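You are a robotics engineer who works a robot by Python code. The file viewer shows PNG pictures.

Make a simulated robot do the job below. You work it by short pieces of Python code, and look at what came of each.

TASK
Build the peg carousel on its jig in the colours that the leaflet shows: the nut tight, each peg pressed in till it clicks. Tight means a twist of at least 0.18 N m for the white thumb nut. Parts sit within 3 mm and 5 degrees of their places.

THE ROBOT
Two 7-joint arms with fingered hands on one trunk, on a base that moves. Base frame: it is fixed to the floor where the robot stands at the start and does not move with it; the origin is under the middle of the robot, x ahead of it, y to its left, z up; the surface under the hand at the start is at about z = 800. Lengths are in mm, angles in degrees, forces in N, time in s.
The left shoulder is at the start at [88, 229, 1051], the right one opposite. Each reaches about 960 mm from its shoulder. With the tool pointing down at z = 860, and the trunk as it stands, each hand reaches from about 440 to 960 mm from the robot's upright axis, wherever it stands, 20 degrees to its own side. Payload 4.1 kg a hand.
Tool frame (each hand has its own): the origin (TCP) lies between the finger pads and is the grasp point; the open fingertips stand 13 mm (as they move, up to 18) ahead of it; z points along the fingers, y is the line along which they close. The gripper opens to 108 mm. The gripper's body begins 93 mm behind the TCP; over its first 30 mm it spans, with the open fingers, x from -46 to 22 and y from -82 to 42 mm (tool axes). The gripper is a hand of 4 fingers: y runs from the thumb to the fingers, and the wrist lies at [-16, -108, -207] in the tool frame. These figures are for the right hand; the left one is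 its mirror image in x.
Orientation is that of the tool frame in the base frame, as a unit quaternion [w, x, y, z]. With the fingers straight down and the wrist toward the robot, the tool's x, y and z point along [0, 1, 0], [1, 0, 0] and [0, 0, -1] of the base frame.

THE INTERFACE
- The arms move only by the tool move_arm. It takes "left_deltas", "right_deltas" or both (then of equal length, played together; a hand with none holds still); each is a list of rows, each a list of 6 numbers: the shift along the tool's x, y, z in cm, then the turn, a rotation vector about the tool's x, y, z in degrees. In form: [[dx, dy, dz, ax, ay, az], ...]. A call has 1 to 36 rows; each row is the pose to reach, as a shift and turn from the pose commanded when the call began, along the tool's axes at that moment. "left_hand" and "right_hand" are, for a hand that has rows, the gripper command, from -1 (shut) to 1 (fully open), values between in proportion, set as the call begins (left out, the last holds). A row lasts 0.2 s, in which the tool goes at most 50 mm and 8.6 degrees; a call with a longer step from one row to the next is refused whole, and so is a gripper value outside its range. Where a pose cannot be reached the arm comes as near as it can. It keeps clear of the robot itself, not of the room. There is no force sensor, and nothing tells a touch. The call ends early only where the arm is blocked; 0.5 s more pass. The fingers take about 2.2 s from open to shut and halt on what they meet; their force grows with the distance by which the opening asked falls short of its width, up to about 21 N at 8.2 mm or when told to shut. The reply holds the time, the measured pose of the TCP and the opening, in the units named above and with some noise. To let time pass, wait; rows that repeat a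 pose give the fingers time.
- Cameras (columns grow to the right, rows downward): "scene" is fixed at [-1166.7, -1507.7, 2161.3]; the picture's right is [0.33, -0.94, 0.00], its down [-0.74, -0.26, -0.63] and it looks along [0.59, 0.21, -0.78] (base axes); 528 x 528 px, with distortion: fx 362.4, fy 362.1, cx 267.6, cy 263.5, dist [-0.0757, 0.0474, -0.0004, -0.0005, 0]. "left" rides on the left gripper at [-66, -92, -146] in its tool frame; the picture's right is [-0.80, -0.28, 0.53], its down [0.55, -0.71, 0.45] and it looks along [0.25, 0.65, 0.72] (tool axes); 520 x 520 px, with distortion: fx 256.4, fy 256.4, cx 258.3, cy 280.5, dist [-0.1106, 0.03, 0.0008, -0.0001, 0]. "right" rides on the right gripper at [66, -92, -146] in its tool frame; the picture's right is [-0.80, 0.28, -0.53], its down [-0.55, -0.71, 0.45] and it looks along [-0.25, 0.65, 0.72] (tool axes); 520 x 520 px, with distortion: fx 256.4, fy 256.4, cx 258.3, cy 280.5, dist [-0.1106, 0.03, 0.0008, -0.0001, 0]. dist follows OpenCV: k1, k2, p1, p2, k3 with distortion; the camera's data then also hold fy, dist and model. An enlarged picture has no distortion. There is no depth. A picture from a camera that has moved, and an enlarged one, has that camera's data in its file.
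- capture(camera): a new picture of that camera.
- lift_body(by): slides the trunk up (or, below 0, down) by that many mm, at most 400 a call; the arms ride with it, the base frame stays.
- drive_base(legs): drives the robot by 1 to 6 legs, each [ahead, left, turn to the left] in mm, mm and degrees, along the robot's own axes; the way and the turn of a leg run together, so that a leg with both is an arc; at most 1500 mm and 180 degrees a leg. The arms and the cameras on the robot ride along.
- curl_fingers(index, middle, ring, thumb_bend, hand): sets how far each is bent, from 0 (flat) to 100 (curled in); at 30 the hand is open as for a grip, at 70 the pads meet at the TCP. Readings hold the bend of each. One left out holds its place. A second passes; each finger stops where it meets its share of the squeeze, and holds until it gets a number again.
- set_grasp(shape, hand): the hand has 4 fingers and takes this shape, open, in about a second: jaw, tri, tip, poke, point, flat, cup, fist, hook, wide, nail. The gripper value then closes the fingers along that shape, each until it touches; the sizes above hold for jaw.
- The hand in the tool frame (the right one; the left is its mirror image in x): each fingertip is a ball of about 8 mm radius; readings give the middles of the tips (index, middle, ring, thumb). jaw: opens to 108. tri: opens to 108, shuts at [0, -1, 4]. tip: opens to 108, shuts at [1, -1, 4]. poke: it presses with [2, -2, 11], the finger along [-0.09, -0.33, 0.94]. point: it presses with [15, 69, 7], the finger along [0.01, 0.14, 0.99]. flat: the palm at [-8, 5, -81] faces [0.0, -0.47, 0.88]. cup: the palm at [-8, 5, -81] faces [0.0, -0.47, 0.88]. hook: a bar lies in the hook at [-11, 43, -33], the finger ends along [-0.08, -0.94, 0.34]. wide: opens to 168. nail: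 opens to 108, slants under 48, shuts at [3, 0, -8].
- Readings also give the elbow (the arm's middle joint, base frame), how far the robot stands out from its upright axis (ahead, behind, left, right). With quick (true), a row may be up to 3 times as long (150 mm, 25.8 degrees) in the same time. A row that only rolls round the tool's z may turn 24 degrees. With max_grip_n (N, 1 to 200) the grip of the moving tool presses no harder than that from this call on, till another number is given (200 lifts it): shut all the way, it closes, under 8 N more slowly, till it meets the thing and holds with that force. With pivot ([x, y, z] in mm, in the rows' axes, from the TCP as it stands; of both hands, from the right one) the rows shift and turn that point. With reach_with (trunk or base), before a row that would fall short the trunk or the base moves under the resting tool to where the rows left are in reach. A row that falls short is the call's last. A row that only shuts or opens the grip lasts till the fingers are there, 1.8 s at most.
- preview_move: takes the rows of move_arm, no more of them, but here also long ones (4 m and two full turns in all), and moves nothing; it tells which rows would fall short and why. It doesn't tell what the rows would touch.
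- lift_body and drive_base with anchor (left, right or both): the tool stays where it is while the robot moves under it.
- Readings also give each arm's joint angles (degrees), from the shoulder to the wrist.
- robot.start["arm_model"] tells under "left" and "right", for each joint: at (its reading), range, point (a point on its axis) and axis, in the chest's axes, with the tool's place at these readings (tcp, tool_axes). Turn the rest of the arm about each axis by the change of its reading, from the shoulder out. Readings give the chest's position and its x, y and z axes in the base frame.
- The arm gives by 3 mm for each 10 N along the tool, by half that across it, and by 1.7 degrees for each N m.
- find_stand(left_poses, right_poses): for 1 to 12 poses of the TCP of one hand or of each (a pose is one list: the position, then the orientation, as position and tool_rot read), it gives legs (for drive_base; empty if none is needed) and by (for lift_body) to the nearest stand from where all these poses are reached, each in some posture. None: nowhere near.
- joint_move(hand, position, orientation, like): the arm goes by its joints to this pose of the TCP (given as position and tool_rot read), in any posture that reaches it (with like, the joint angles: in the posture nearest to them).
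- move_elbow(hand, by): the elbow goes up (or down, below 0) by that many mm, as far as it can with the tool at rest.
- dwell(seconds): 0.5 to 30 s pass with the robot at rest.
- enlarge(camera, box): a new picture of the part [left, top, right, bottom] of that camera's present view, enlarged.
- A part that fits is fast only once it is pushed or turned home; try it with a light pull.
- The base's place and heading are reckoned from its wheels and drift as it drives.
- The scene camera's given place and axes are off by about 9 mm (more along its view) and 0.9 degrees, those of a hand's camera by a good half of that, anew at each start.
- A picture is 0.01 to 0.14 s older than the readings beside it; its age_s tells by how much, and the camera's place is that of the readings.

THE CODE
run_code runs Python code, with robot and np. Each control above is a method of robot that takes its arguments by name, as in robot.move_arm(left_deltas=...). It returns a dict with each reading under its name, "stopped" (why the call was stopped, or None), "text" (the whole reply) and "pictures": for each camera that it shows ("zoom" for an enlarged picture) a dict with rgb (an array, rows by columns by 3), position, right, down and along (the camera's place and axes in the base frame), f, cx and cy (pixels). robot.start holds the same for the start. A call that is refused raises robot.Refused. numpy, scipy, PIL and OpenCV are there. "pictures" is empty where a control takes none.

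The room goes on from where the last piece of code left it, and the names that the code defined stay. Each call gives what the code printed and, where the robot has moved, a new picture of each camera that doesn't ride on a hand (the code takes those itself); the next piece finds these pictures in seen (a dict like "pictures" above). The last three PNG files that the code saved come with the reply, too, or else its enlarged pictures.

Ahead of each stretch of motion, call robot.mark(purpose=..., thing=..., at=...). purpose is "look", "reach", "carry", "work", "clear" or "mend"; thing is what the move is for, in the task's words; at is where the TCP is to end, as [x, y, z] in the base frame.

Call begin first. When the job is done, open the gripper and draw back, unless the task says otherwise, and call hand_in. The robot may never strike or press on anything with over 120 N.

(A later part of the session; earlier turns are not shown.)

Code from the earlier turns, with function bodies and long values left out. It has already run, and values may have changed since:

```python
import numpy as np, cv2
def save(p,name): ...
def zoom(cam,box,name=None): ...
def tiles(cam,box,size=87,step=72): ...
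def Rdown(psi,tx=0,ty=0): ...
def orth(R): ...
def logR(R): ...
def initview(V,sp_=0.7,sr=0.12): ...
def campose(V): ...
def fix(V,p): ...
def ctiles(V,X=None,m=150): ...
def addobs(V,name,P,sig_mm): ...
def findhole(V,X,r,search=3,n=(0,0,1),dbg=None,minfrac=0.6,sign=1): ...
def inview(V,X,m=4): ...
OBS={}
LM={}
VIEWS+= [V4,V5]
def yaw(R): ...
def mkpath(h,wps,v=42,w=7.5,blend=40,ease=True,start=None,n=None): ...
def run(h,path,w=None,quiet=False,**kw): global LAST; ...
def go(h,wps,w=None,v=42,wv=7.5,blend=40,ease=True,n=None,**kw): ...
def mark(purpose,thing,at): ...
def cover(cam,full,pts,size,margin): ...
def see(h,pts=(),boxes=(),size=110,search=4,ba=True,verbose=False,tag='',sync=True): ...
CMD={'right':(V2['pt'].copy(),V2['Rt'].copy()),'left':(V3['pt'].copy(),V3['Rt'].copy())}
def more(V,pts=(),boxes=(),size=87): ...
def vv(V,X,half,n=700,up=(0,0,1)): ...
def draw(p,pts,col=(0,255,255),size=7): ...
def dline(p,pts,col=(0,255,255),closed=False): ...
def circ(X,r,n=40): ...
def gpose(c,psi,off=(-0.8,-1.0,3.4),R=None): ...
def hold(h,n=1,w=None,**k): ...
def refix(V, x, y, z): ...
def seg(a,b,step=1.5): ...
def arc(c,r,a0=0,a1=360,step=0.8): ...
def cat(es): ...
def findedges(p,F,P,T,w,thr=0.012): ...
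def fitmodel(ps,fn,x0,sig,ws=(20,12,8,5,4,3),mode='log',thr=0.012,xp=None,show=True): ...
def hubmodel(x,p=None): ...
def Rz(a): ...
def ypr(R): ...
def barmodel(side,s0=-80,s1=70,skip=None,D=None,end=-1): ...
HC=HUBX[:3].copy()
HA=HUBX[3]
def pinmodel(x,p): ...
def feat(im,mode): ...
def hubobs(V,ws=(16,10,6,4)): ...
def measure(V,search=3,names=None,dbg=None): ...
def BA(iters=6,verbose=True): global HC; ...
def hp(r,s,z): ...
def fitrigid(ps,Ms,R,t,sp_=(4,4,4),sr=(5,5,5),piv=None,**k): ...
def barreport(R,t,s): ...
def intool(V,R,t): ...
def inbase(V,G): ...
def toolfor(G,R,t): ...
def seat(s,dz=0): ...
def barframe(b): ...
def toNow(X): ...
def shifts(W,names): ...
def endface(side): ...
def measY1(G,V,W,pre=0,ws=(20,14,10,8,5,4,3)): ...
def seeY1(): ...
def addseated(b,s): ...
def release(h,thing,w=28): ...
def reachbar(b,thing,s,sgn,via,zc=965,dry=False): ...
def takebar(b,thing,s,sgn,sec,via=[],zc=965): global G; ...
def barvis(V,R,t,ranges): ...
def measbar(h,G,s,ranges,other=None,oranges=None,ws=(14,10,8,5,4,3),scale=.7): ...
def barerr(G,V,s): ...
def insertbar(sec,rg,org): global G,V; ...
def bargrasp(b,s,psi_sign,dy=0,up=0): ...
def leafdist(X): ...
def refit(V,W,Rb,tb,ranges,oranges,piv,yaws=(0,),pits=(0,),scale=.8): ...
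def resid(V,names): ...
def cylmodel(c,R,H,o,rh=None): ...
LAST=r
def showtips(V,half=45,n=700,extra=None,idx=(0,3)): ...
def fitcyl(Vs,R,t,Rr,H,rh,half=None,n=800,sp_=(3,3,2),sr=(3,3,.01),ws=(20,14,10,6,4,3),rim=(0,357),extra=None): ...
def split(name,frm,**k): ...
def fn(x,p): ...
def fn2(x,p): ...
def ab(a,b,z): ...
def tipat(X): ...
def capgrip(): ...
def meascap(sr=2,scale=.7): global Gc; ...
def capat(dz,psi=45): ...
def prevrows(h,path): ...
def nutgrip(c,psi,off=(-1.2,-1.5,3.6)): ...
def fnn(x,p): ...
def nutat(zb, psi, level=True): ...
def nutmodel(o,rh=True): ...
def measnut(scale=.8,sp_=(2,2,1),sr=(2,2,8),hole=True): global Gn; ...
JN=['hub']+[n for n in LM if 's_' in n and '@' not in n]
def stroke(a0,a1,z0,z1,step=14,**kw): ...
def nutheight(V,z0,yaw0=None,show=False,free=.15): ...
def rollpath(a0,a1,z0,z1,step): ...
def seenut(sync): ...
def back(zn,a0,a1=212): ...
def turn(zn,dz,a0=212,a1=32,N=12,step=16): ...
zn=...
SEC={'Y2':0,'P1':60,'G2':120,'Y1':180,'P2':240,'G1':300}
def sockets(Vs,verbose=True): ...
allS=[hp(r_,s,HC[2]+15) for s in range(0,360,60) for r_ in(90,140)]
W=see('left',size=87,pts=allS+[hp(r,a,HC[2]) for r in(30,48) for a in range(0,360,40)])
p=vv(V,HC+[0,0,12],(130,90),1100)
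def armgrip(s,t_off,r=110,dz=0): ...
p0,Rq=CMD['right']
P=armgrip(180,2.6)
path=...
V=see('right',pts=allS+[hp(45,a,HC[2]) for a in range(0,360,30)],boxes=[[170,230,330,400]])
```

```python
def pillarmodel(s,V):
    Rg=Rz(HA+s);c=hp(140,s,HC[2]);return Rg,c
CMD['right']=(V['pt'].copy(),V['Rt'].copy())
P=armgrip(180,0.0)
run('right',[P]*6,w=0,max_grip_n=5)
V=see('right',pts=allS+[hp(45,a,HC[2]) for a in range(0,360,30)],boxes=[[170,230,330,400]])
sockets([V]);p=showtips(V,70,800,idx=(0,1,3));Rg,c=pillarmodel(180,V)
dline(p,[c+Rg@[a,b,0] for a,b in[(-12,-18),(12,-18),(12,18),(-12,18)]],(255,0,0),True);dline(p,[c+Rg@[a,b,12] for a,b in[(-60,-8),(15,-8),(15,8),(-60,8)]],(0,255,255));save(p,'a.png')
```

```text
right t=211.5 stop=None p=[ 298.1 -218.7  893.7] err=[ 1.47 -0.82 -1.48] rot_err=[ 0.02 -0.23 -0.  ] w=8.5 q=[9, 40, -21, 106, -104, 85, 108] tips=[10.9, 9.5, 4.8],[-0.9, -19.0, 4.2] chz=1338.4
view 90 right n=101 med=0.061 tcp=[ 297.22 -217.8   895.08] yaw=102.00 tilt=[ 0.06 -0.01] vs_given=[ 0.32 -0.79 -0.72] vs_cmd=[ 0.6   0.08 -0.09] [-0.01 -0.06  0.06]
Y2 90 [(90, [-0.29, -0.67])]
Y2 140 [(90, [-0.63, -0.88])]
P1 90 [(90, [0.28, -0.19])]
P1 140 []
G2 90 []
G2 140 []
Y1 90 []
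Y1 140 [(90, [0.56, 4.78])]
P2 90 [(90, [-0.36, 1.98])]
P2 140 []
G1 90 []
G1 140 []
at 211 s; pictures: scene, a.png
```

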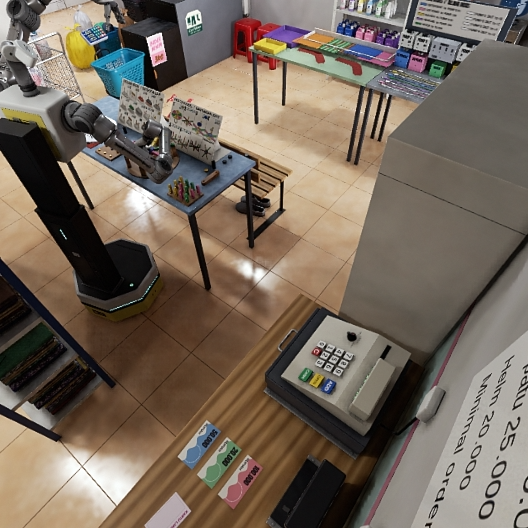

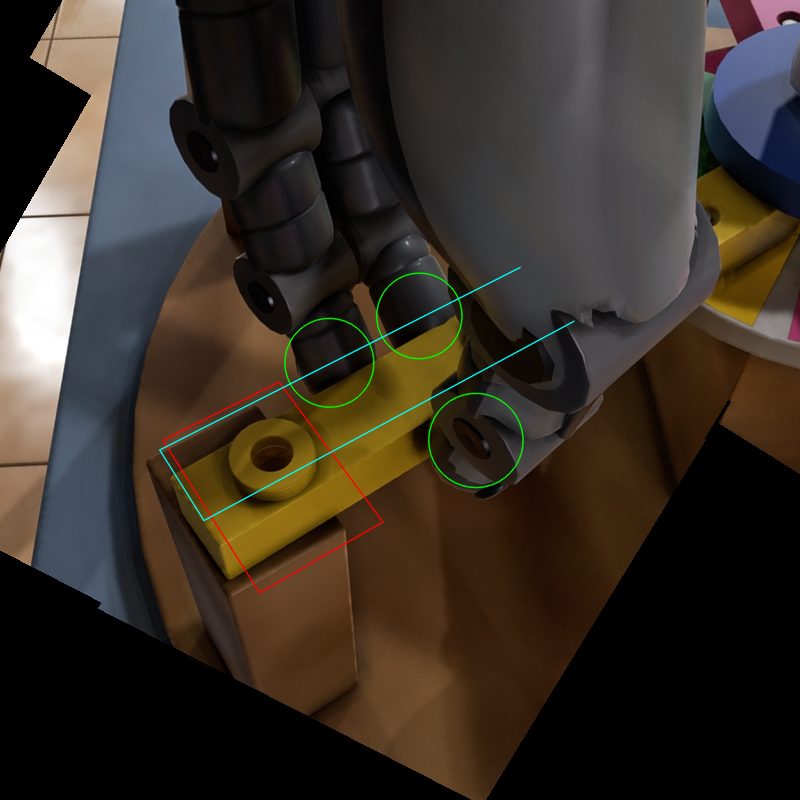

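```python
def swing(s,off):
    piv=hp(32,s,HC[2]);Rr=Rz(-np.degrees(off/108));p,R_=CMD['right']
    return piv+Rr@(p-piv),Rr@R_
CMD['right']=(V['pt'].copy(),V['Rt'].copy())
go('right',[swing(180,4.6)],n=3,ease=False)
V=see('right',pts=allS+[hp(45,a,HC[2]) for a in range(0,360,30)],boxes=[[170,230,330,400]])
sockets([V]);p=showtips(V,70,600,idx=());Rg,c=pillarmodel(180,V)
dline(p,[c+Rg@[a,b,0] for a,b in[(-8,-16),(15,-16),(15,16),(-8,16)]],(255,0,0),True);dline(p,[c+Rg@[a,b,12] for a,b in[(-60,-8),(15,-8),(15,8),(-60,8)]],(0,255,255));save(p,'a.png')
```

```text
right t=212.4 stop=None p=[ 297.7 -214.4  893.9] err=[ 1.05  0.13 -1.18] rot_err=[-0.29 -0.43 -0.27] w=9.3 q=[9, 40, -21, 107, -105, 84, 110] tips=[8.6, 9.5, 3.5],[-1.0, -18.1, 3.2] chz=1338.4
view 91 right n=1 med=0.008 tcp=[ 295.46 -214.67  894.35] yaw=99.44 tilt=[ 0.52 -0.37] vs_given=[0.18 0.12 0.42] vs_cmd=[-1.2  -0.14 -0.73] [-0.35 -0.46 -0.12]
Y2 90 [(91, [-1.54, -0.68])]
Y2 140 [(91, [-1.6, -0.74])]
P1 90 [(91, [-0.96, 0.98])]
P1 140 []
G2 90 []
G2 140 []
Y1 90 []
Y1 140 [(91, [1.84, -0.13])]
P2 90 [(91, [0.38, 1.02])]
P2 140 []
G1 90 [(91, [-0.89, -0.76])]
G1 140 []
at 212 s; pictures: scene, a.png
```

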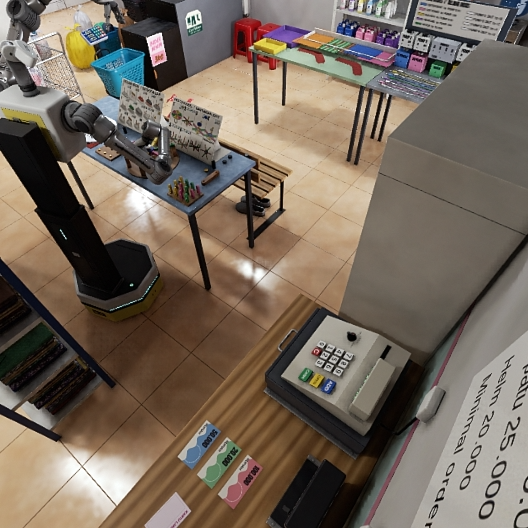

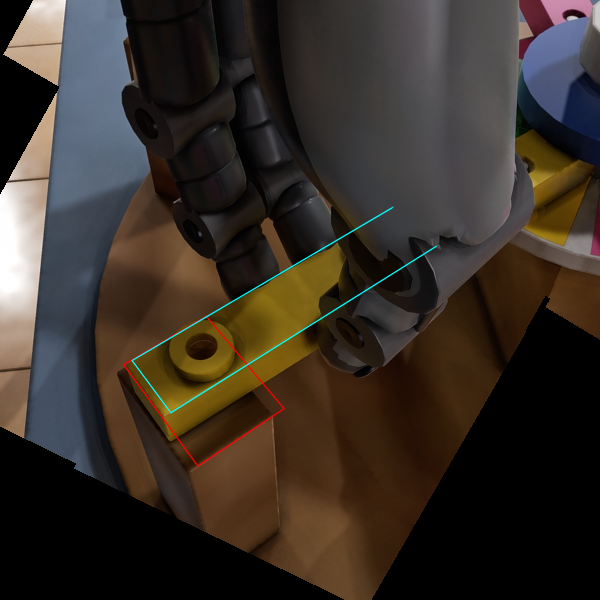

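```python
p0,Rq=CMD['right'];P=armgrip(240,2.7,r=112)
mark("mend","pink arm",P[0])
path=[CMD['right']]*2+mkpath('right',[(p0+[0,0,30],Rdown(106)),(np.r_[P[0][:2],928],Rdown(158)),P],v=30,blend=18)
print(prevrows('right',path))
run('right',path,w=38,quiet=True);hold('right',5,w=0,max_grip_n=5)
V=see('right',pts=allS+[hp(45,a,HC[2]) for a in range(0,360,30)],boxes=[[170,230,330,400]])
so=sockets([V])
def showpost(V,s):
    p=showtips(V,70,600,idx=());Rg,c=pillarmodel(s,V)
    dline(p,[c+Rg@[a,b,0] for a,b in[(-8,-16),(15,-16),(15,16),(-8,16)]],(255,0,0),True);dline(p,[c+Rg@[a,b,12] for a,b in[(-60,-8),(15,-8),(15,8),(-60,8)]],(0,255,255));save(p,'a.png')
showpost(V,240)
```

```text
every row is in reach
right t=218.9 stop=None p=[ 373.2 -304.1  894.4] err=[ 1.68 -0.49 -0.78] rot_err=[ 0.35  0.11 -0.49] w=10.0 q=[40, 50, -53, 79, -87, 101, 49] tips=[9.1, 12.0, 5.5],[-0.3, -16.1, 2.3] chz=1338.5
view 92 right n=100 med=0.094 tcp=[ 372.69 -304.23  895.12] yaw=161.56 tilt=[-0.15  0.25] vs_given=[-1.22  0.24  0.6 ] vs_cmd=[ 1.18 -0.62 -0.06] [ 0.25  0.15 -0.38]
Y2 90 [(92, [-0.04, -0.79])]
Y2 140 []
P1 90 [(92, [-0.23, -0.32])]
P1 140 [(92, [-0.5, -0.56])]
G2 90 []
G2 140 []
Y1 90 []
Y1 140 []
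P2 90 []
P2 140 [(92, [-0.07, 5.78])]
G1 90 [(92, [0.1, 0.34])]
G1 140 []
at 219 s; pictures: scene, a.png
```

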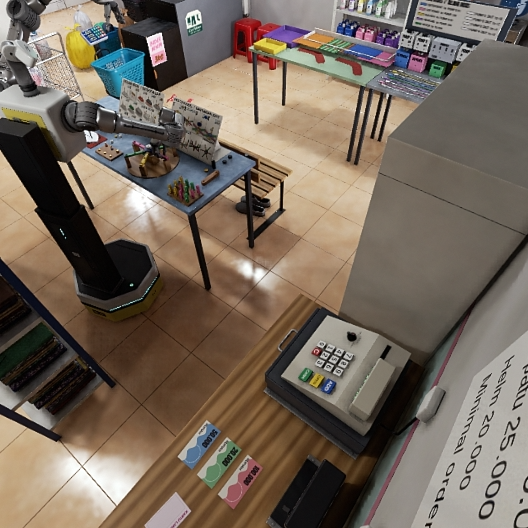

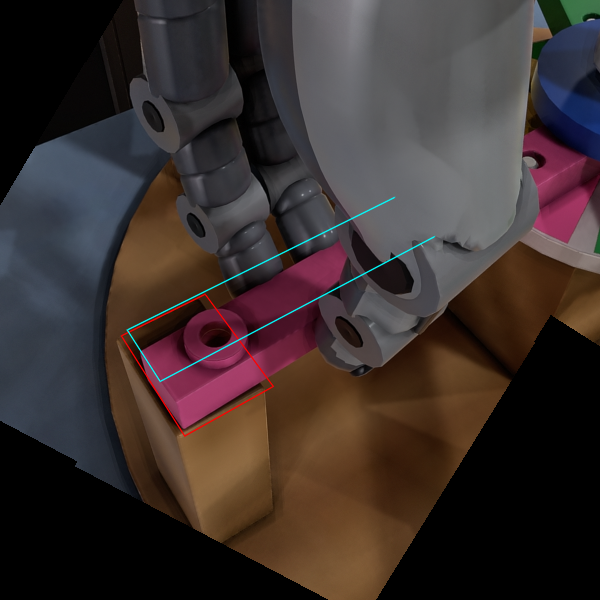

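```python
go('right',[swing(240,5.9)],n=3,ease=False)
V=see('right',pts=allS+[hp(45,a,HC[2]) for a in range(0,360,30)],boxes=[[170,230,330,400]])
so=sockets([V]);showpost(V,240)
```

```text
right t=220.1 stop=None p=[ 369.  -302.5  893.9] err=[ 0.51  0.39 -1.22] rot_err=[-0.22  0.02 -0.03] w=10.0 q=[39, 50, -52, 80, -87, 100, 52] tips=[9.1, 12.0, 5.5],[-0.3, -16.1, 2.3] chz=1338.5
view 93 right n=100 med=0.042 tcp=[ 368.13 -302.47  894.56] yaw=158.57 tilt=[-0.33 -0.04] vs_given=[0.34 0.35 0.39] vs_cmd=[-0.35  0.43 -0.56] [-0.29  0.19  0.14]
Y2 90 [(93, [-0.42, -0.77])]
Y2 140 []
P1 90 [(93, [-0.12, -0.14])]
P1 140 [(93, [-0.43, -0.37])]
G2 90 []
G2 140 []
Y1 90 []
Y1 140 []
P2 90 []
P2 140 [(93, [-0.03, -0.24])]
G1 90 [(93, [-0.27, 0.25])]
G1 140 []
at 220 s; pictures: scene, a.png
```

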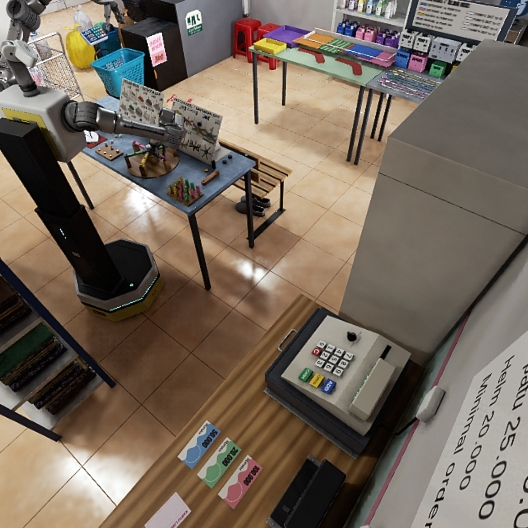

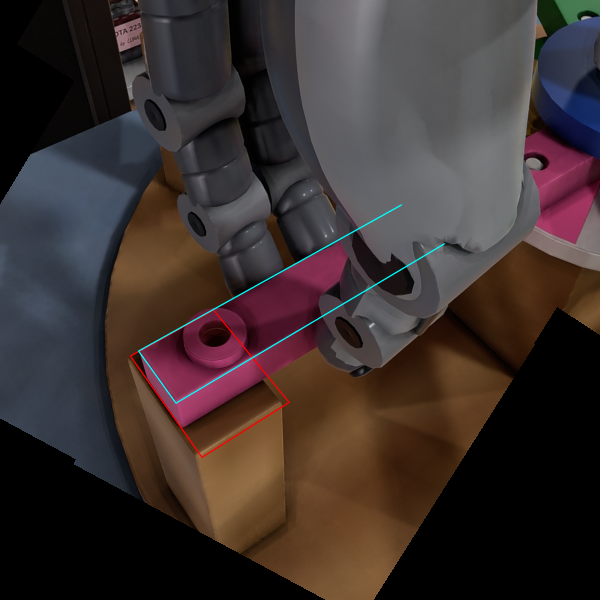

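```python
Gn=(Rdown(0).T,np.array([-0.5,-1.5,-0.2]))
p0,Rq=CMD['right'];zn=1.1;P=nutat(zn,214)
mark("reach","white thumb nut",P[0])
path=[CMD['right']]*2+mkpath('right',[(p0+[0,0,48],Rdown(166)),(P[0]+[0,0,26],Rdown(210)),P],v=30,blend=18)
print(prevrows('right',path))
run('right',path,w=44)
V=seenut(True);zn,ya=nutheight(V,zn)
mark("work","white thumb nut",nutat(0,34)[0])
z2,ya=turn(zn,0.6,214,34)
V=VIEWS[-1];more(V,pts=allS,size=110);so=sockets([V])
```

```text
every row is in reach
right t=224.2 stop=None p=[ 404.9 -197.4  919.5] err=[0.86 0.05 0.93] rot_err=[ 0.15 -0.21  0.21] w=44.5 q=[68, 36, -86, 78, -87, 101, 21] tips=[9.3, 29.7, 4.9],[-2.9, -30.5, 2.8] chz=1340.1
view 94 right n=102 med=0.016 tcp=[ 404.54 -197.81  919.63] yaw=-145.84 tilt=[0.16 0.02] vs_given=[-0.35 -0.14  0.31] vs_cmd=[ 0.5  -0.36  1.05] [ 0.02 -0.16  0.16]
nut height over cap 1.12 xy [ 0.05 -0.01] yaw%30 22.5 [np.float64(0.9)]
right t=228.8 stop=None p=[ 406.5 -195.2  917.3] err=[ 0.52 -0.26 -0.69] rot_err=[ 0.46 -0.11 -0.56] w=21.8 q=[9, 29, -11, 115, -142, 77, 173] tips=[9.9, 14.3, 4.1],[-0.5, -21.3, 2.7] chz=1336.4
view 95 right n=106 med=0.061 tcp=[ 406.84 -194.58  917.55] yaw=33.56 tilt=[0.18 0.63] vs_given=[-0.65  0.32 -0.87] vs_cmd=[ 0.86  0.36 -0.44] [ 0.63 -0.18 -0.43]
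nut height over cap 1.14 xy [ 0.04 -0.2 ] yaw%30 22.8 [np.float64(0.53)]
Y2 90 []
Y2 140 []
P1 90 [(95, [0.05, -0.5])]
P1 140 [(95, [-0.37, -0.43])]
G2 90 [(95, [-0.23, 1.42])]
G2 140 [(95, [-0.55, 3.1])]
Y1 90 [(95, [0.08, 1.66])]
Y1 140 []
P2 90 [(95, [-0.33, 0.05])]
P2 140 []
G1 90 []
G1 140 [(95, [-0.85, 0.68])]
at 229 s; pictures: scene, a.png
```

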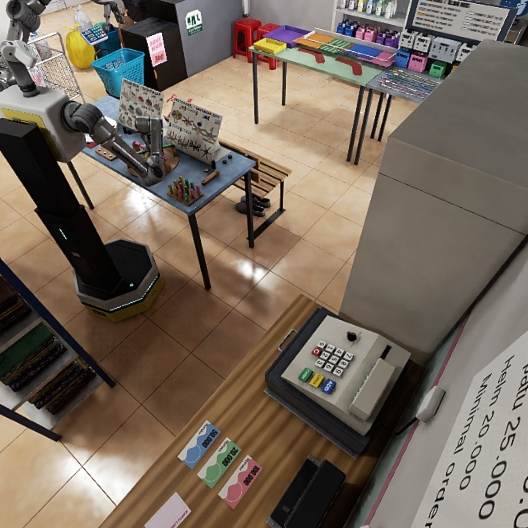

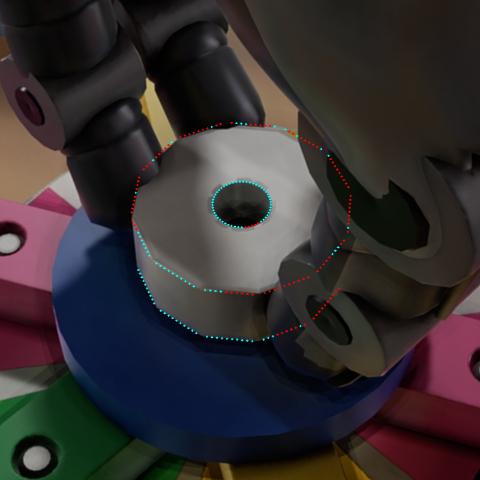

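```python
zn,ya=back(0.5,34,214)
V=VIEWS[-1];more(V,pts=allS,size=110);so=sockets([V])
YA=ya
def seg_turn(a0,a1,z0,z1,grip=None,step=10):
    path=rollpath(a0,a1,z0,z1,step)
    if grip:run('right',[nutat(zn,a0)]*4+[nutat(z0,a0)]*2+path,w=0,max_grip_n=grip)
    else:run('right',path)
    V=seenut(False);h_,y_=nutheight(V,0.2);print(LAST['right_fingertips']);return V,h_,y_
V,h_,y_=seg_turn(214,154,zn-1.3,zn-1.5,grip=12)
print('nut turned (mod 30)',(YA-y_)%30,'hand',(yaw(VIEWS[-2]['Rt'])-yaw(V['Rt']))%360)
```

```text
right t=232.9 stop=None p=[ 404.1 -196.5  916.4] err=[ 0.04  0.96 -1.58] rot_err=[ 0.4  -0.22 -0.36] w=44.4 q=[67, 37, -85, 78, -88, 102, 21] tips=[10.4, 29.9, 4.0],[-3.5, -30.1, 2.8] chz=1339.0
view 96 right n=102 med=0.070 tcp=[ 403.99 -197.13  917.66] yaw=-146.01 tilt=[0.19 0.15] vs_given=[0.07 0.84 0.45] vs_cmd=[-0.07  0.33 -0.32] [ 0.15 -0.19 -0.01]
nut height over cap 0.23 xy [-0.03  0.09] yaw%30 23.1 [np.float64(0.79)]
Y2 90 [(96, [0.11, -0.27])]
Y2 140 []
P1 90 [(96, [0.34, -0.53])]
P1 140 []
G2 90 []
G2 140 [(96, [-0.93, 2.73])]
Y1 90 []
Y1 140 []
P2 90 [(96, [-0.58, 0.31])]
P2 140 [(96, [-0.71, 0.26])]
G1 90 [(96, [-0.47, 0.74])]
G1 140 [(96, [-0.6, 1.49])]
right t=236.0 stop=None p=[ 404.2 -197.1  917.5] err=[ 0.74 -1.07  1.29] rot_err=[ 0.    0.   -0.24] w=23.7 q=[56, 45, -74, 77, -72, 86, 62] tips=[9.6, 17.3, 4.3],[-0.8, -21.5, 2.8] chz=1339.0
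view 97 right n=100 med=0.022 tcp=[ 403.48 -196.25  916.56] yaw=153.97 tilt=[-0.1  -0.18] vs_given=[1.28 1.08 0.2 ] vs_cmd=[ 0.02 -0.23  0.35] [-0.18  0.1  -0.03]
nut height over cap 0.17 xy [0.13 0.12] yaw%30 23.2 [np.float64(0.64)]
[[9.6, 17.3, 4.3], [-9.8, 18.2, 4.7], [-28.0, -5.2, -71.2], [-0.8, -21.5, 2.8]]
nut turned (mod 30) 29.894104674363227 hand 60.02440628960767
at 236 s; pictures: scene, a.png
```

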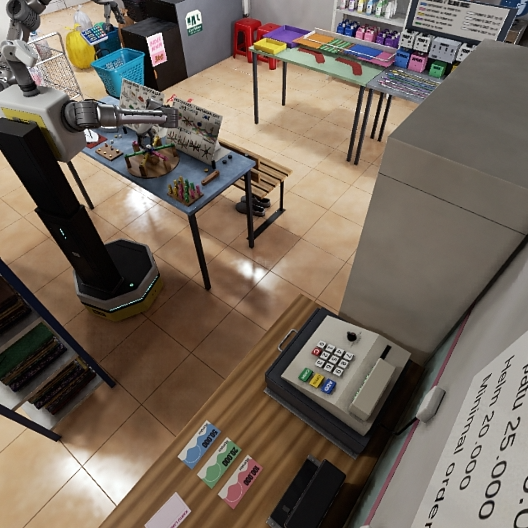

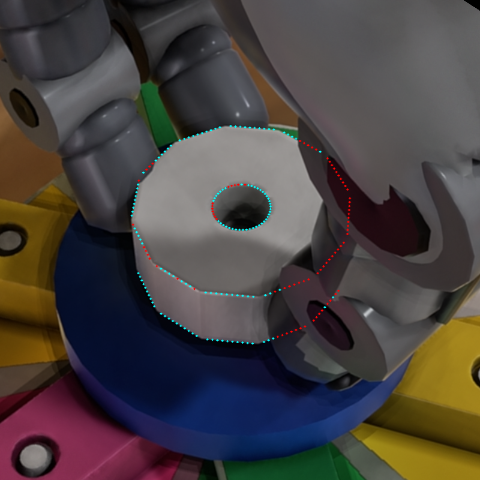

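```python
more(V,pts=allS,size=110);W=see('left',size=87,pts=allS);so=sockets([V,W])
```

```text
view 98 left n=12 med=0.038 tcp=[ 575.77  -69.66 1507.72] yaw=0.09 tilt=[-0.12  0.15] vs_given=[-0.66  0.21 -0.04] vs_cmd=[ 0.74  0.39 -0.24] [-0.04  0.   -0.04]
Y2 90 [(97, [0.08, -0.97]), (98, [-0.28, -1.2])]
Y2 140 [(98, [-0.29, -1.06])]
P1 90 [(98, [-0.17, -0.77])]
P1 140 [(97, [-0.48, -1.34]), (98, [-0.17, -0.72])]
G2 90 [(98, [-0.19, 1.49])]
G2 140 []
Y1 90 [(97, [-0.28, 1.26])]
Y1 140 [(97, [-0.57, 2.91])]
P2 90 [(97, [-0.37, -0.0])]
P2 140 [(97, [-0.57, 0.33])]
G1 90 [(97, [-0.22, 0.21])]
G1 140 []
at 236 s; pictures: 1715_zoom.png, 1716_zoom.png, 1717_zoom.png
```

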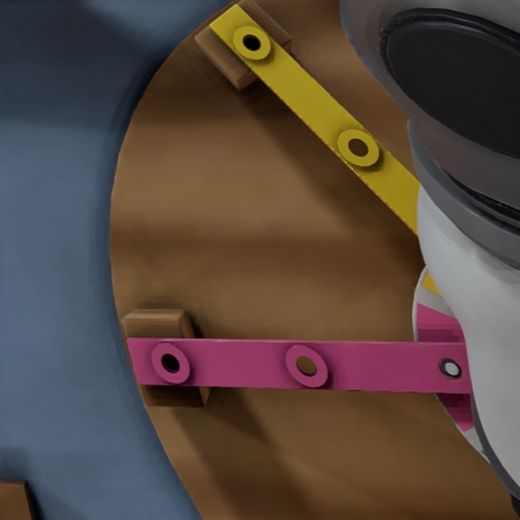

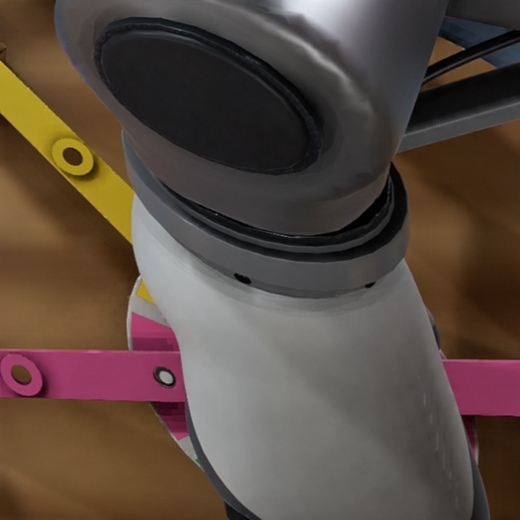

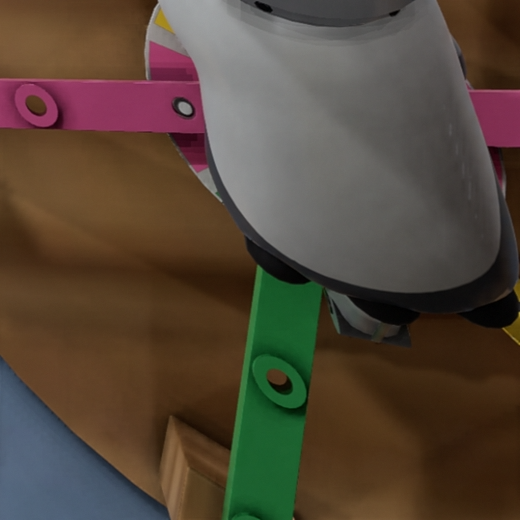

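```python
def hubyaw(U,show=False):
    o=campose(U)[1];d=np.linalg.norm(o-HC);n=int(np.clip(124*1540/d,450,1000))
    p=vv(U,HC,62,n,up=(0,0,1) if (o-HC)[2]/d<.95 else (1,0,0))
    def fn(x,p):
        P,T=hubmodel(x);m=np.tile(np.linspace(14,46,22)>31,12);return P[m],T[m]
    x1,sd1,inl1=fitmodel(p,fn,np.r_[HC,HA,25.83,49],[.5,.5,.001,3,.001,1],mode='sat',ws=[w*n/900+1.5 for w in(16,10,6,4)],thr=0.03)
    print(U['id'],U['cam'],'dxy',x1[:2]-HC[:2],'dyaw %.2f +- %.2f'%(x1[3]-HA,sd1[3]),inl1);return x1,p
more(V,pts=[hp(45,a,HC[2]) for a in range(0,360,30)],size=110)
for i in(72,78,87,94,95,96,97):x1,p=hubyaw(VIEWS[i])
draw(p,[hp(41,s,HC[2]+11) for s in range(0,360,60)],(255,0,0));save(cv2.resize(p['rgb'],(700,700)),'a.png')
```

```text
72 left dxy [-0.   -0.07] dyaw -0.09 +- 0.11 [np.float64(0.95)]
78 right dxy [0.09 0.19] dyaw -0.84 +- 0.14 [np.float64(0.47)]
87 right dxy [ 0.08 -0.04] dyaw -0.27 +- 0.09 [np.float64(0.54)]
94 right dxy [0.   0.01] dyaw 0.36 +- 0.11 [np.float64(0.47)]
95 right dxy [ 0.26 -0.27] dyaw -0.36 +- 0.09 [np.float64(0.42)]
96 right dxy [0.05 0.07] dyaw -0.11 +- 0.13 [np.float64(0.42)]
97 right dxy [0.06 0.05] dyaw -1.21 +- 0.10 [np.float64(0.59)]
at 236 s; pictures: a.png
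```

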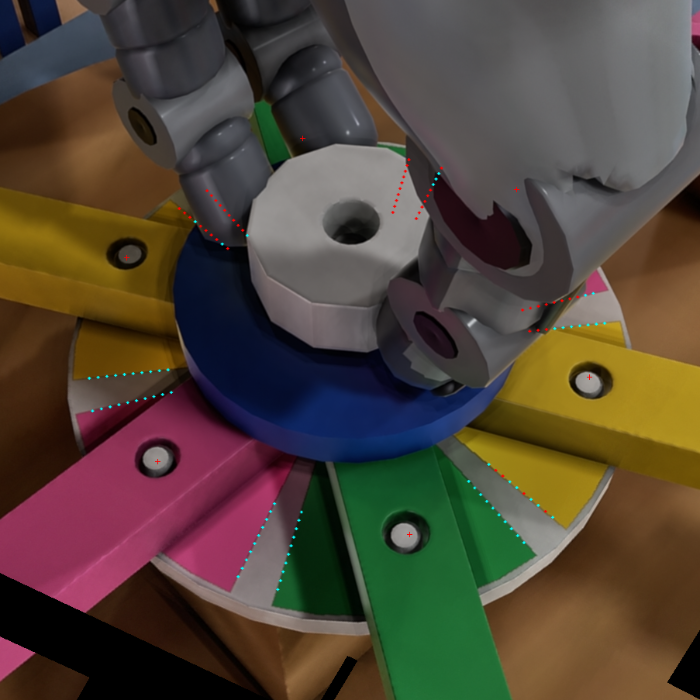

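```python
a=154;yprev=y_;Vp=V;zc=zn-1.5
for k in range(3):
    V,h_,y_=seg_turn(a,a-20,zc,zc-0.07);a-=20;zc-=0.07
    hd=(yaw(Vp['Rt'])-yaw(V['Rt']))%360;lag=(hd-(yprev-y_)+15)%30-15
    print('psi',a,'hand',round(hd,2),'lag',round(lag,2),'yaw vs cmd',round(np.degrees(logR(V['Rt']@CMD['right'][1].T))[2],2));yprev=y_;Vp=V
    if abs(lag)>1.5:break
x1,p=hubyaw(V)
```

```text
right t=237.1 stop=None p=[ 403.8 -197.4  916.3] err=[ 0.2  -1.86  0.16] rot_err=[ 0.15 -0.06  0.05] w=23.3 q=[52, 49, -71, 81, -70, 75, 77] tips=[9.6, 17.3, 4.3],[-0.8, -21.5, 2.8] chz=1339.7
view 99 right n=100 med=0.034 tcp=[ 403.65 -195.9   916.81] yaw=134.05 tilt=[-0.13  0.06] vs_given=[ 1.28 -0.69 -0.57] vs_cmd=[ 0.04 -0.36  0.67] [0.06 0.13 0.05]
nut height over cap 0.16 xy [ 0.1 -0. ] yaw%30 3.5 [np.float64(0.69)]
[[9.6, 17.3, 4.3], [-9.8, 18.2, 4.7], [-28.0, -5.2, -71.2], [-0.8, -21.5, 2.8]]
psi 134 hand 19.91 lag 0.16 yaw vs cmd 0.05
right t=238.2 stop=None p=[ 403.5 -196.9  916.4] err=[-0.4  -1.8   0.33] rot_err=[-0.07  0.34 -0.23] w=23.3 q=[48, 54, -68, 87, -70, 63, 93] tips=[10.5, 16.1, 3.6],[-0.8, -21.5, 2.8] chz=1339.8
view 100 right n=0 med=-1.000 tcp=[ 400.96 -195.68  917.39] yaw=113.97 tilt=[-0.62  0.02] vs_given=[0. 0. 0.] vs_cmd=[-2.94 -0.58  1.32] [ 0.02  0.62 -0.03]
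nut height over cap -0.80 xy [-0.05 -0.01] yaw%30 1.4 [np.float64(0.19)]
[[10.5, 16.1, 3.6], [-9.8, 18.2, 4.7], [-28.0, -5.2, -71.2], [-0.8, -21.5, 2.8]]
psi 114 hand 20.09 lag -12.02 yaw vs cmd -0.03
100 right dxy [-2.11 -0.29] dyaw -1.61 +- 0.13 [np.float64(0.49)]
at 238 s; pictures: scene, a.png
```

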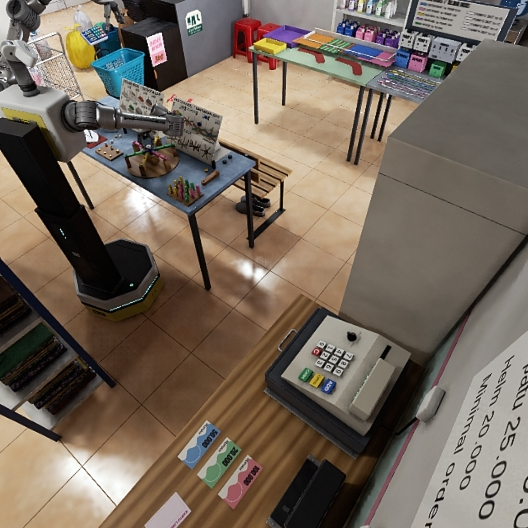

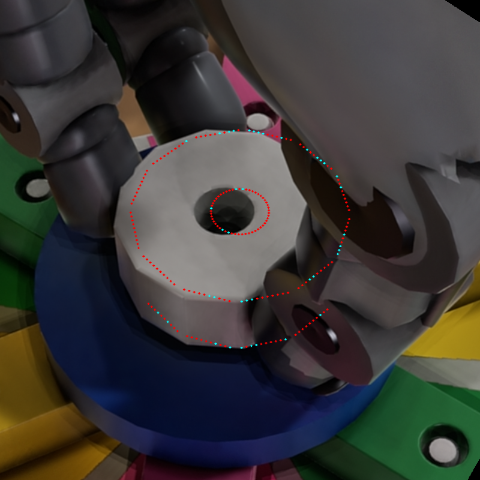

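```python
HA0=HA;HA=HA0-1.25
def hubobs(V,ws=(22,14,10,6,4)):
    if not inview(V,HC) or not ctiles(V,HC,300):return None
    o=campose(V)[1];d=np.linalg.norm(o-HC);n=int(np.clip(124*1540/d,450,1000))
    p=vv(V,HC,62,n,up=(0,0,1) if (o-HC)[2]/d<.95 else (1,0,0));m=np.tile(np.linspace(14,46,22)>30,12)
    def fn(x,p):
        P,T=hubmodel(x);return P[m],T[m]
    x1,sd1,inl1=fitmodel(p,fn,np.r_[HC,HA,25.83,49],[5,5,.001,.8,.001,1],mode='sat',ws=[w*n/900+1.5 for w in ws],thr=0.03,show=False)
    if inl1[0]>0.3 and sd1[:2].max()<.25: addobs(V,'hub',x1[:3],max(.08,sd1[:2].max()));V['hubyaw']=x1[3];return x1,inl1
    OBS.pop((V['id'],'hub'),None)
def see(h,pts=(),boxes=(),size=110,search=4,ba=True,verbose=False,tag='',sync=True):
    full=robot.capture(camera=h)['pictures'][h]
    V=dict(cam=h,full=full,tiles=[],tag=tag,id=len(VIEWS),r={k:v for k,v in LAST.items() if k!='pictures'});initview(V);VIEWS.append(V)
    V['ptg']=V['pt0'].copy();V['pt0']=np.median([V['pt0'],np.array(LAST[h+'_position'])-[.6,0,-.5],CMD[h][0]],0)*.5+V['pt0']*.25+(np.array(LAST[h+'_position'])-[.6,0,-.5])*.25;V['pt']=V['pt0'].copy()
    P=[L['X'] for L in LM.values() if L.get('t0',-9)<=V['id']<=L.get('t1',1e9)]+list(pts)
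    if inview(V,HC):P+=[hp(44,a,HC[2]) for a in range(30,360,60)]
    for b in cover(h,fix(V,full),P,size,14):V['tiles'].append(zoom(h,b))
    for b in boxes:V['tiles']+=tiles(h,b,size=size,step=int(size*.85))
    k=measure(V,search)
    if ba:
        BA(4,False);k=measure(V,1.5);RES=BA(4,verbose)
        e=[v[0] for kk,v in RES.items() if kk[0]==V['id']]
        print(f"view {V['id']} {h} n={k} med={np.median(e) if e else -1:.3f} sd={V['sd'][:3]} tcp={V['pt']} yaw={yaw(V['Rt']):.2f} vs_cmd={V['pt']-CMD[h][0]} {np.degrees(logR(V['Rt']@CMD[h][1].T))} hubyaw={V.get('hubyaw',0):.2f}")
        if sync:CMD[h]=(V['pt'].copy(),V['Rt'].copy())
    return V
V=VIEWS[100];V['pt0']=CMD['right'][0]+[0,-.3,.6];V['pt']=V['pt0'].copy();V['Rt0']=orth(V['Rt0']+CMD['right'][1]);V['Rt']=V['Rt0'].copy()
more(V,pts=allS+[hp(45,a,HC[2]) for a in range(0,360,30)],size=110)
print(hubobs(V));BA(4,False);print(V['pt']-CMD['right'][0])
h_,y_=nutheight(V,0.1);print('lag',(20.09-(3.5-y_)+15)%30-15)
so=sockets([V])
```

```text
(array([ 405.5 , -196.73,  881.68,   10.86,   25.83,   49.  ]), [np.float64(0.57)])
[-0.51  0.04  0.75]
nut height over cap 0.13 xy [-0.03 -0.04] yaw%30 14.1 [np.float64(0.59)]
lag 0.6746850138995057
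Y2 90 [(100, [0.23, 1.36])]
Y2 140 [(100, [0.25, 2.68])]
P1 90 []
P1 140 []
G2 90 [(100, [-0.47, 3.28])]
G2 140 [(100, [-0.88, 5.99])]
Y1 90 [(100, [-0.01, 3.58])]
Y1 140 [(100, [-0.42, 6.52])]
P2 90 [(100, [-0.12, 2.01])]
P2 140 []
G1 90 [(100, [-0.21, 2.25])]
G1 140 []
at 238 s; pictures: a.png
```

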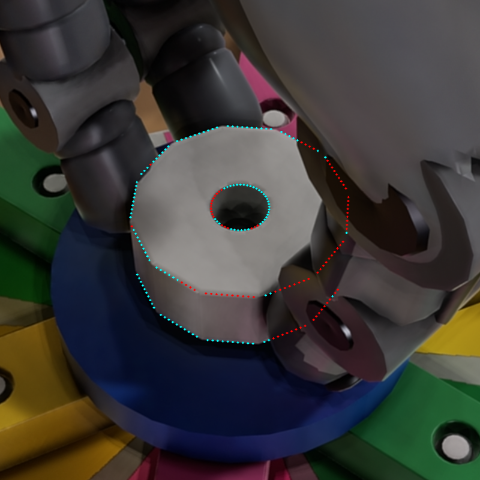

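```python
def outer(V,s):
    X=hp(140,s,HC[2]+15);f=findhole(V,X,3.4,search=9)
    return None if f is None else (Rz(HA+s).T@(f[0]-X))[:2]
def straighten(s,off,thing,lift=30,w=36):
    p0,Rq=CMD['right'];P=armgrip(s,off*.72,r=111);P=(P[0],Rdown(HA+s-90+off/108*57.3))
    mark("mend",thing,P[0])
    path=[CMD['right']]*2+mkpath('right',[(p0+[0,0,lift],Rq),(np.r_[P[0][:2],p0[2]+lift],P[1]),P],v=32,blend=18)
    t=prevrows('right',path)
    if 'every row' not in t:print(t);return False
    run('right',path,w=w,quiet=True);hold('right',4,w=0,max_grip_n=5,quiet=True)
    V=see('right',pts=allS);o=outer(V,s);print('sector',s,'before',o)
    if o is None:return False
    go('right',[swing(s,o[1])],n=3,ease=False,quiet=True)
    V=see('right',pts=allS);o=outer(V,s);print('   after',o);showpost(V,s);return o is not None and abs(o[1])<1.5
allS=[hp(r_,s,HC[2]+15) for s in range(0,360,60) for r_ in(90,140)]
ok=straighten(120,6.0,'green arm',lift=22,w=44) and straighten(180,6.5,'yellow arm')
print(ok)
```

```text
view 101 right n=4 med=0.023 sd=[0.47 0.4  0.5 ] tcp=[ 329.41 -113.62  896.14] yaw=43.77 vs_cmd=[-0.52  0.14  0.96] [ 0.34  0.15 -0.1 ] hubyaw=0.00
sector 120 before [-0.2   9.73]
view 102 right n=4 med=0.050 sd=[0.5  0.37 0.5 ] tcp=[ 334.96 -109.13  895.62] yaw=38.94 vs_cmd=[ 0.07 -0.2  -0.52] [-0.09  0.13  0.34] hubyaw=0.00
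   after [0.09 1.08]
view 103 right n=100 med=0.069 sd=[0.47 0.44 0.49] tcp=[ 296.11 -218.96  895.29] yaw=103.78 vs_cmd=[0.05 1.41 0.11] [-0.01 -0.01 -0.36] hubyaw=11.75
sector 180 before [0.19 7.07]
view 104 right n=101 med=0.127 sd=[0.44 0.41 0.47] tcp=[ 294.33 -214.63  895.47] yaw=100.17 vs_cmd=[-0.85 -0.77  0.18] [-0.09 -0.03  0.14] hubyaw=11.24
   after [1.32 1.48]
True
at 254 s; pictures: scene, a.png
```

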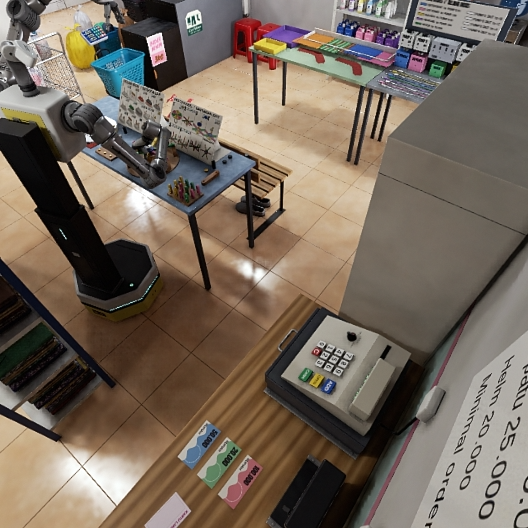

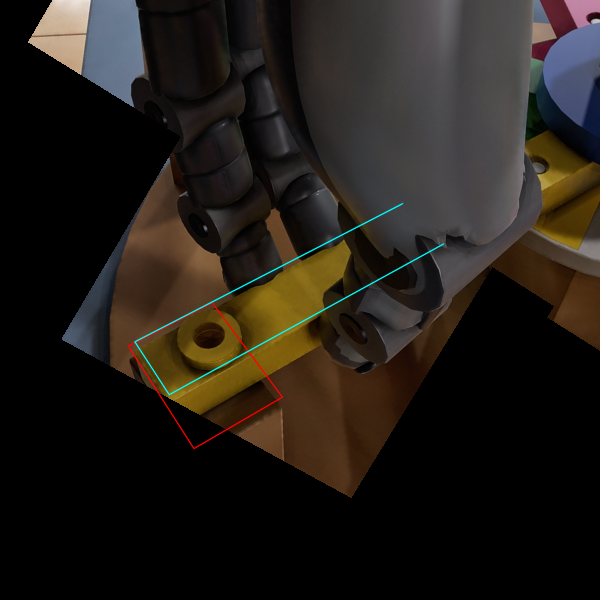

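```python
ok=straighten(240,5.0,'pink arm') and straighten(300,5.5,'green arm')
print(ok)
```

```text
view 105 right n=100 med=0.047 sd=[0.31 0.57 0.49] tcp=[ 370.71 -304.02  895.82] yaw=163.33 vs_cmd=[ 0.33 -1.71  0.64] [-0.29 -0.11 -0.02] hubyaw=11.54
sector 240 before [0.28 7.16]
view 106 right n=100 med=0.079 sd=[0.3  0.57 0.49] tcp=[ 365.33 -302.13  895.81] yaw=159.70 vs_cmd=[-0.3   0.14 -0.02] [0.01 0.26 0.17] hubyaw=11.47
   after [ 0.38 -0.6 ]
view 107 right n=113 med=0.030 sd=[0.17 0.16 0.17] tcp=[ 480.45 -278.65  895.27] yaw=-136.79 vs_cmd=[0.7  0.41 0.09] [ 0.1  -0.43 -0.4 ] hubyaw=11.50
sector 300 before [-0.24  8.04]
view 108 right n=12 med=0.019 sd=[0.17 0.16 0.21] tcp=[ 476.04 -282.5   895.01] yaw=-140.66 vs_cmd=[ 0.06  0.05 -0.26] [0.17 0.16 0.4 ] hubyaw=10.69
   after [-0.05  0.11]
True
at 268 s; pictures: scene, a.png
```

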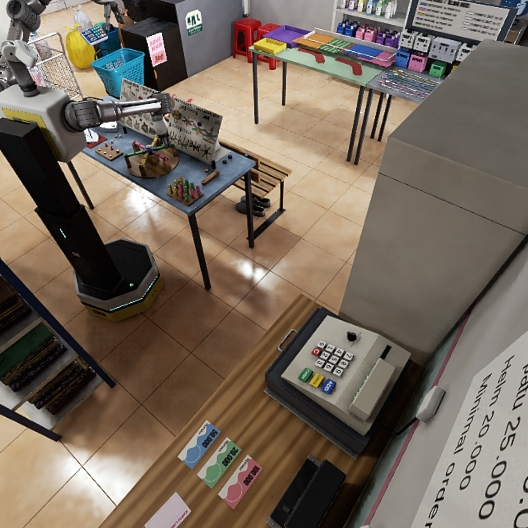

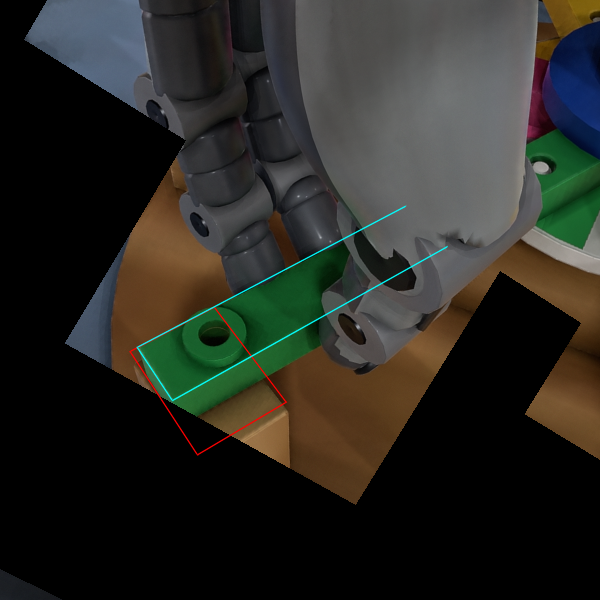

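```python
p0,Rq=CMD['right'];zn=0.1;P=nutat(zn,214)
mark("reach","white thumb nut",P[0])
path=[CMD['right']]*2+mkpath('right',[(p0+[0,0,46],Rq),(P[0]+[0,0,24],P[1]),P],v=30,blend=16)
print(prevrows('right',path))
run('right',path,w=44)
V=see('right',pts=allS,boxes=[[200,250,320,400]],size=100);zn,ya=nutheight(V,zn)
W=see('left',size=87,pts=allS);so=sockets([V,W])
```

```text
every row is in reach
right t=272.0 stop=None p=[ 404.6 -197.8  916.4] err=[ 0.63 -0.26 -1.19] rot_err=[ 0.2  -0.11 -0.56] w=43.7 q=[70, 37, -90, 78, -84, 99, 21] tips=[9.8, 30.2, 3.4],[-2.9, -30.8, 3.5] chz=1335.6
view 109 right n=102 med=0.021 sd=[0.35 0.2  0.49] tcp=[ 404.22 -197.13  917.4 ] yaw=-146.40 vs_cmd=[ 0.25  0.42 -0.18] [ 0.06 -0.1  -0.4 ] hubyaw=11.60
nut height over cap 0.16 xy [ 0.03 -0.01] yaw%30 15.0 [np.float64(0.88)]
view 110 left n=16 med=0.014 sd=[0.41 0.38 0.31] tcp=[ 575.35  -69.88 1507.61] yaw=0.09 vs_cmd=[-0.42 -0.22 -0.11] [ 0.01 -0.03  0.01] hubyaw=0.00
Y2 90 [(109, [0.42, 1.37])]
Y2 140 []
P1 90 [(109, [0.33, 1.08])]
P1 140 [(110, [-0.24, 2.75])]
G2 90 [(110, [-0.02, 0.56])]
G2 140 [(109, [-0.48, -1.1])]
Y1 90 []
Y1 140 []
P2 90 [(109, [-0.41, 0.07])]
P2 140 [(109, [-0.57, -0.14])]
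G1 90 [(109, [0.09, 0.32])]
G1 140 [(109, [-0.03, 0.0]), (110, [-0.07, 5.29])]
at 272 s; pictures: scene, a.png
```

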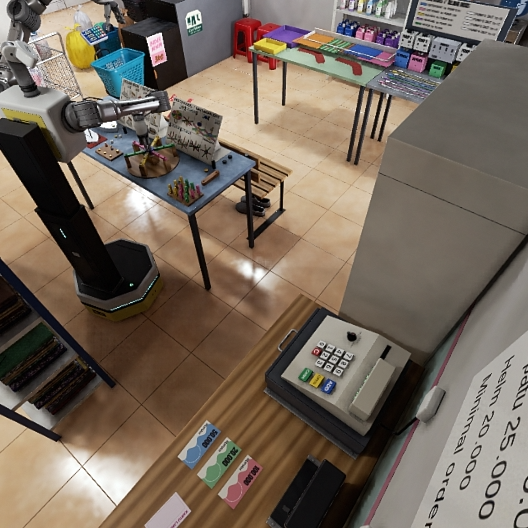

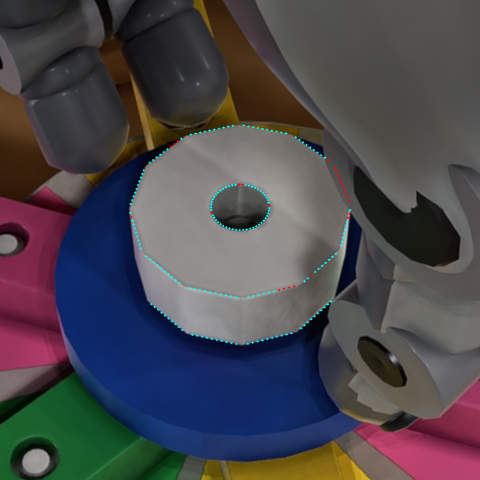

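```python
mark("work","white thumb nut",nutat(0,100)[0])
CMD['right']=(V['pt'].copy(),V['Rt'].copy())
LOG=[]
def step_turn(a0,a1,z,grip=None,step=10):
    global V,yprev,Vp
    V,h_,y_=seg_turn(a0,a1,z,z,grip=grip,step=step)
    hd=(yaw(Vp['Rt'])-yaw(V['Rt'])+180)%360-180;lag=(hd-(yprev-y_)+8)%30-8
    LOG.append((a1,round(hd,2),round(lag,2),round(np.degrees(logR(V['Rt']@CMD['right'][1].T))[2],2),round(V.get('hubyaw',0),2)));print('>>> psi,hand,lag,yaw vs cmd,hub',LOG[-1]);yprev=y_;Vp=V;return lag
yprev=ya;Vp=V
lag=step_turn(214,164,-1.4,grip=12);a=164
while abs(lag)<3 and a>100:
    lag=step_turn(a,a-16,-1.5);a-=16
```

```text
right t=274.9 stop=None p=[ 403.  -196.5  915.2] err=[-0.35 -0.13 -0.89] rot_err=[-0.09 -0.07  0.15] w=24.4 q=[61, 44, -81, 76, -70, 87, 54] tips=[10.6, 15.7, 3.9],[-1.3, -23.3, 2.4] chz=1335.6
view 111 right n=100 med=0.015 sd=[0.29 0.33 0.6 ] tcp=[ 402.74 -196.72  915.81] yaw=164.30 vs_cmd=[-0.61 -0.36 -0.28] [-0.33 -0.07  0.3 ] hubyaw=10.74
nut height over cap -0.11 xy [0.06 0.11] yaw%30 28.8 [np.float64(0.7)]
[[10.6, 15.7, 3.9], [-9.3, 18.7, 3.9], [-26.1, -4.8, -71.1], [-1.3, -23.3, 2.4]]
>>> psi,hand,lag,yaw vs cmd,hub (164, np.float64(49.3), np.float64(3.17), np.float64(0.3), np.float64(10.74))
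at 275 s; pictures: scene, a.png
```

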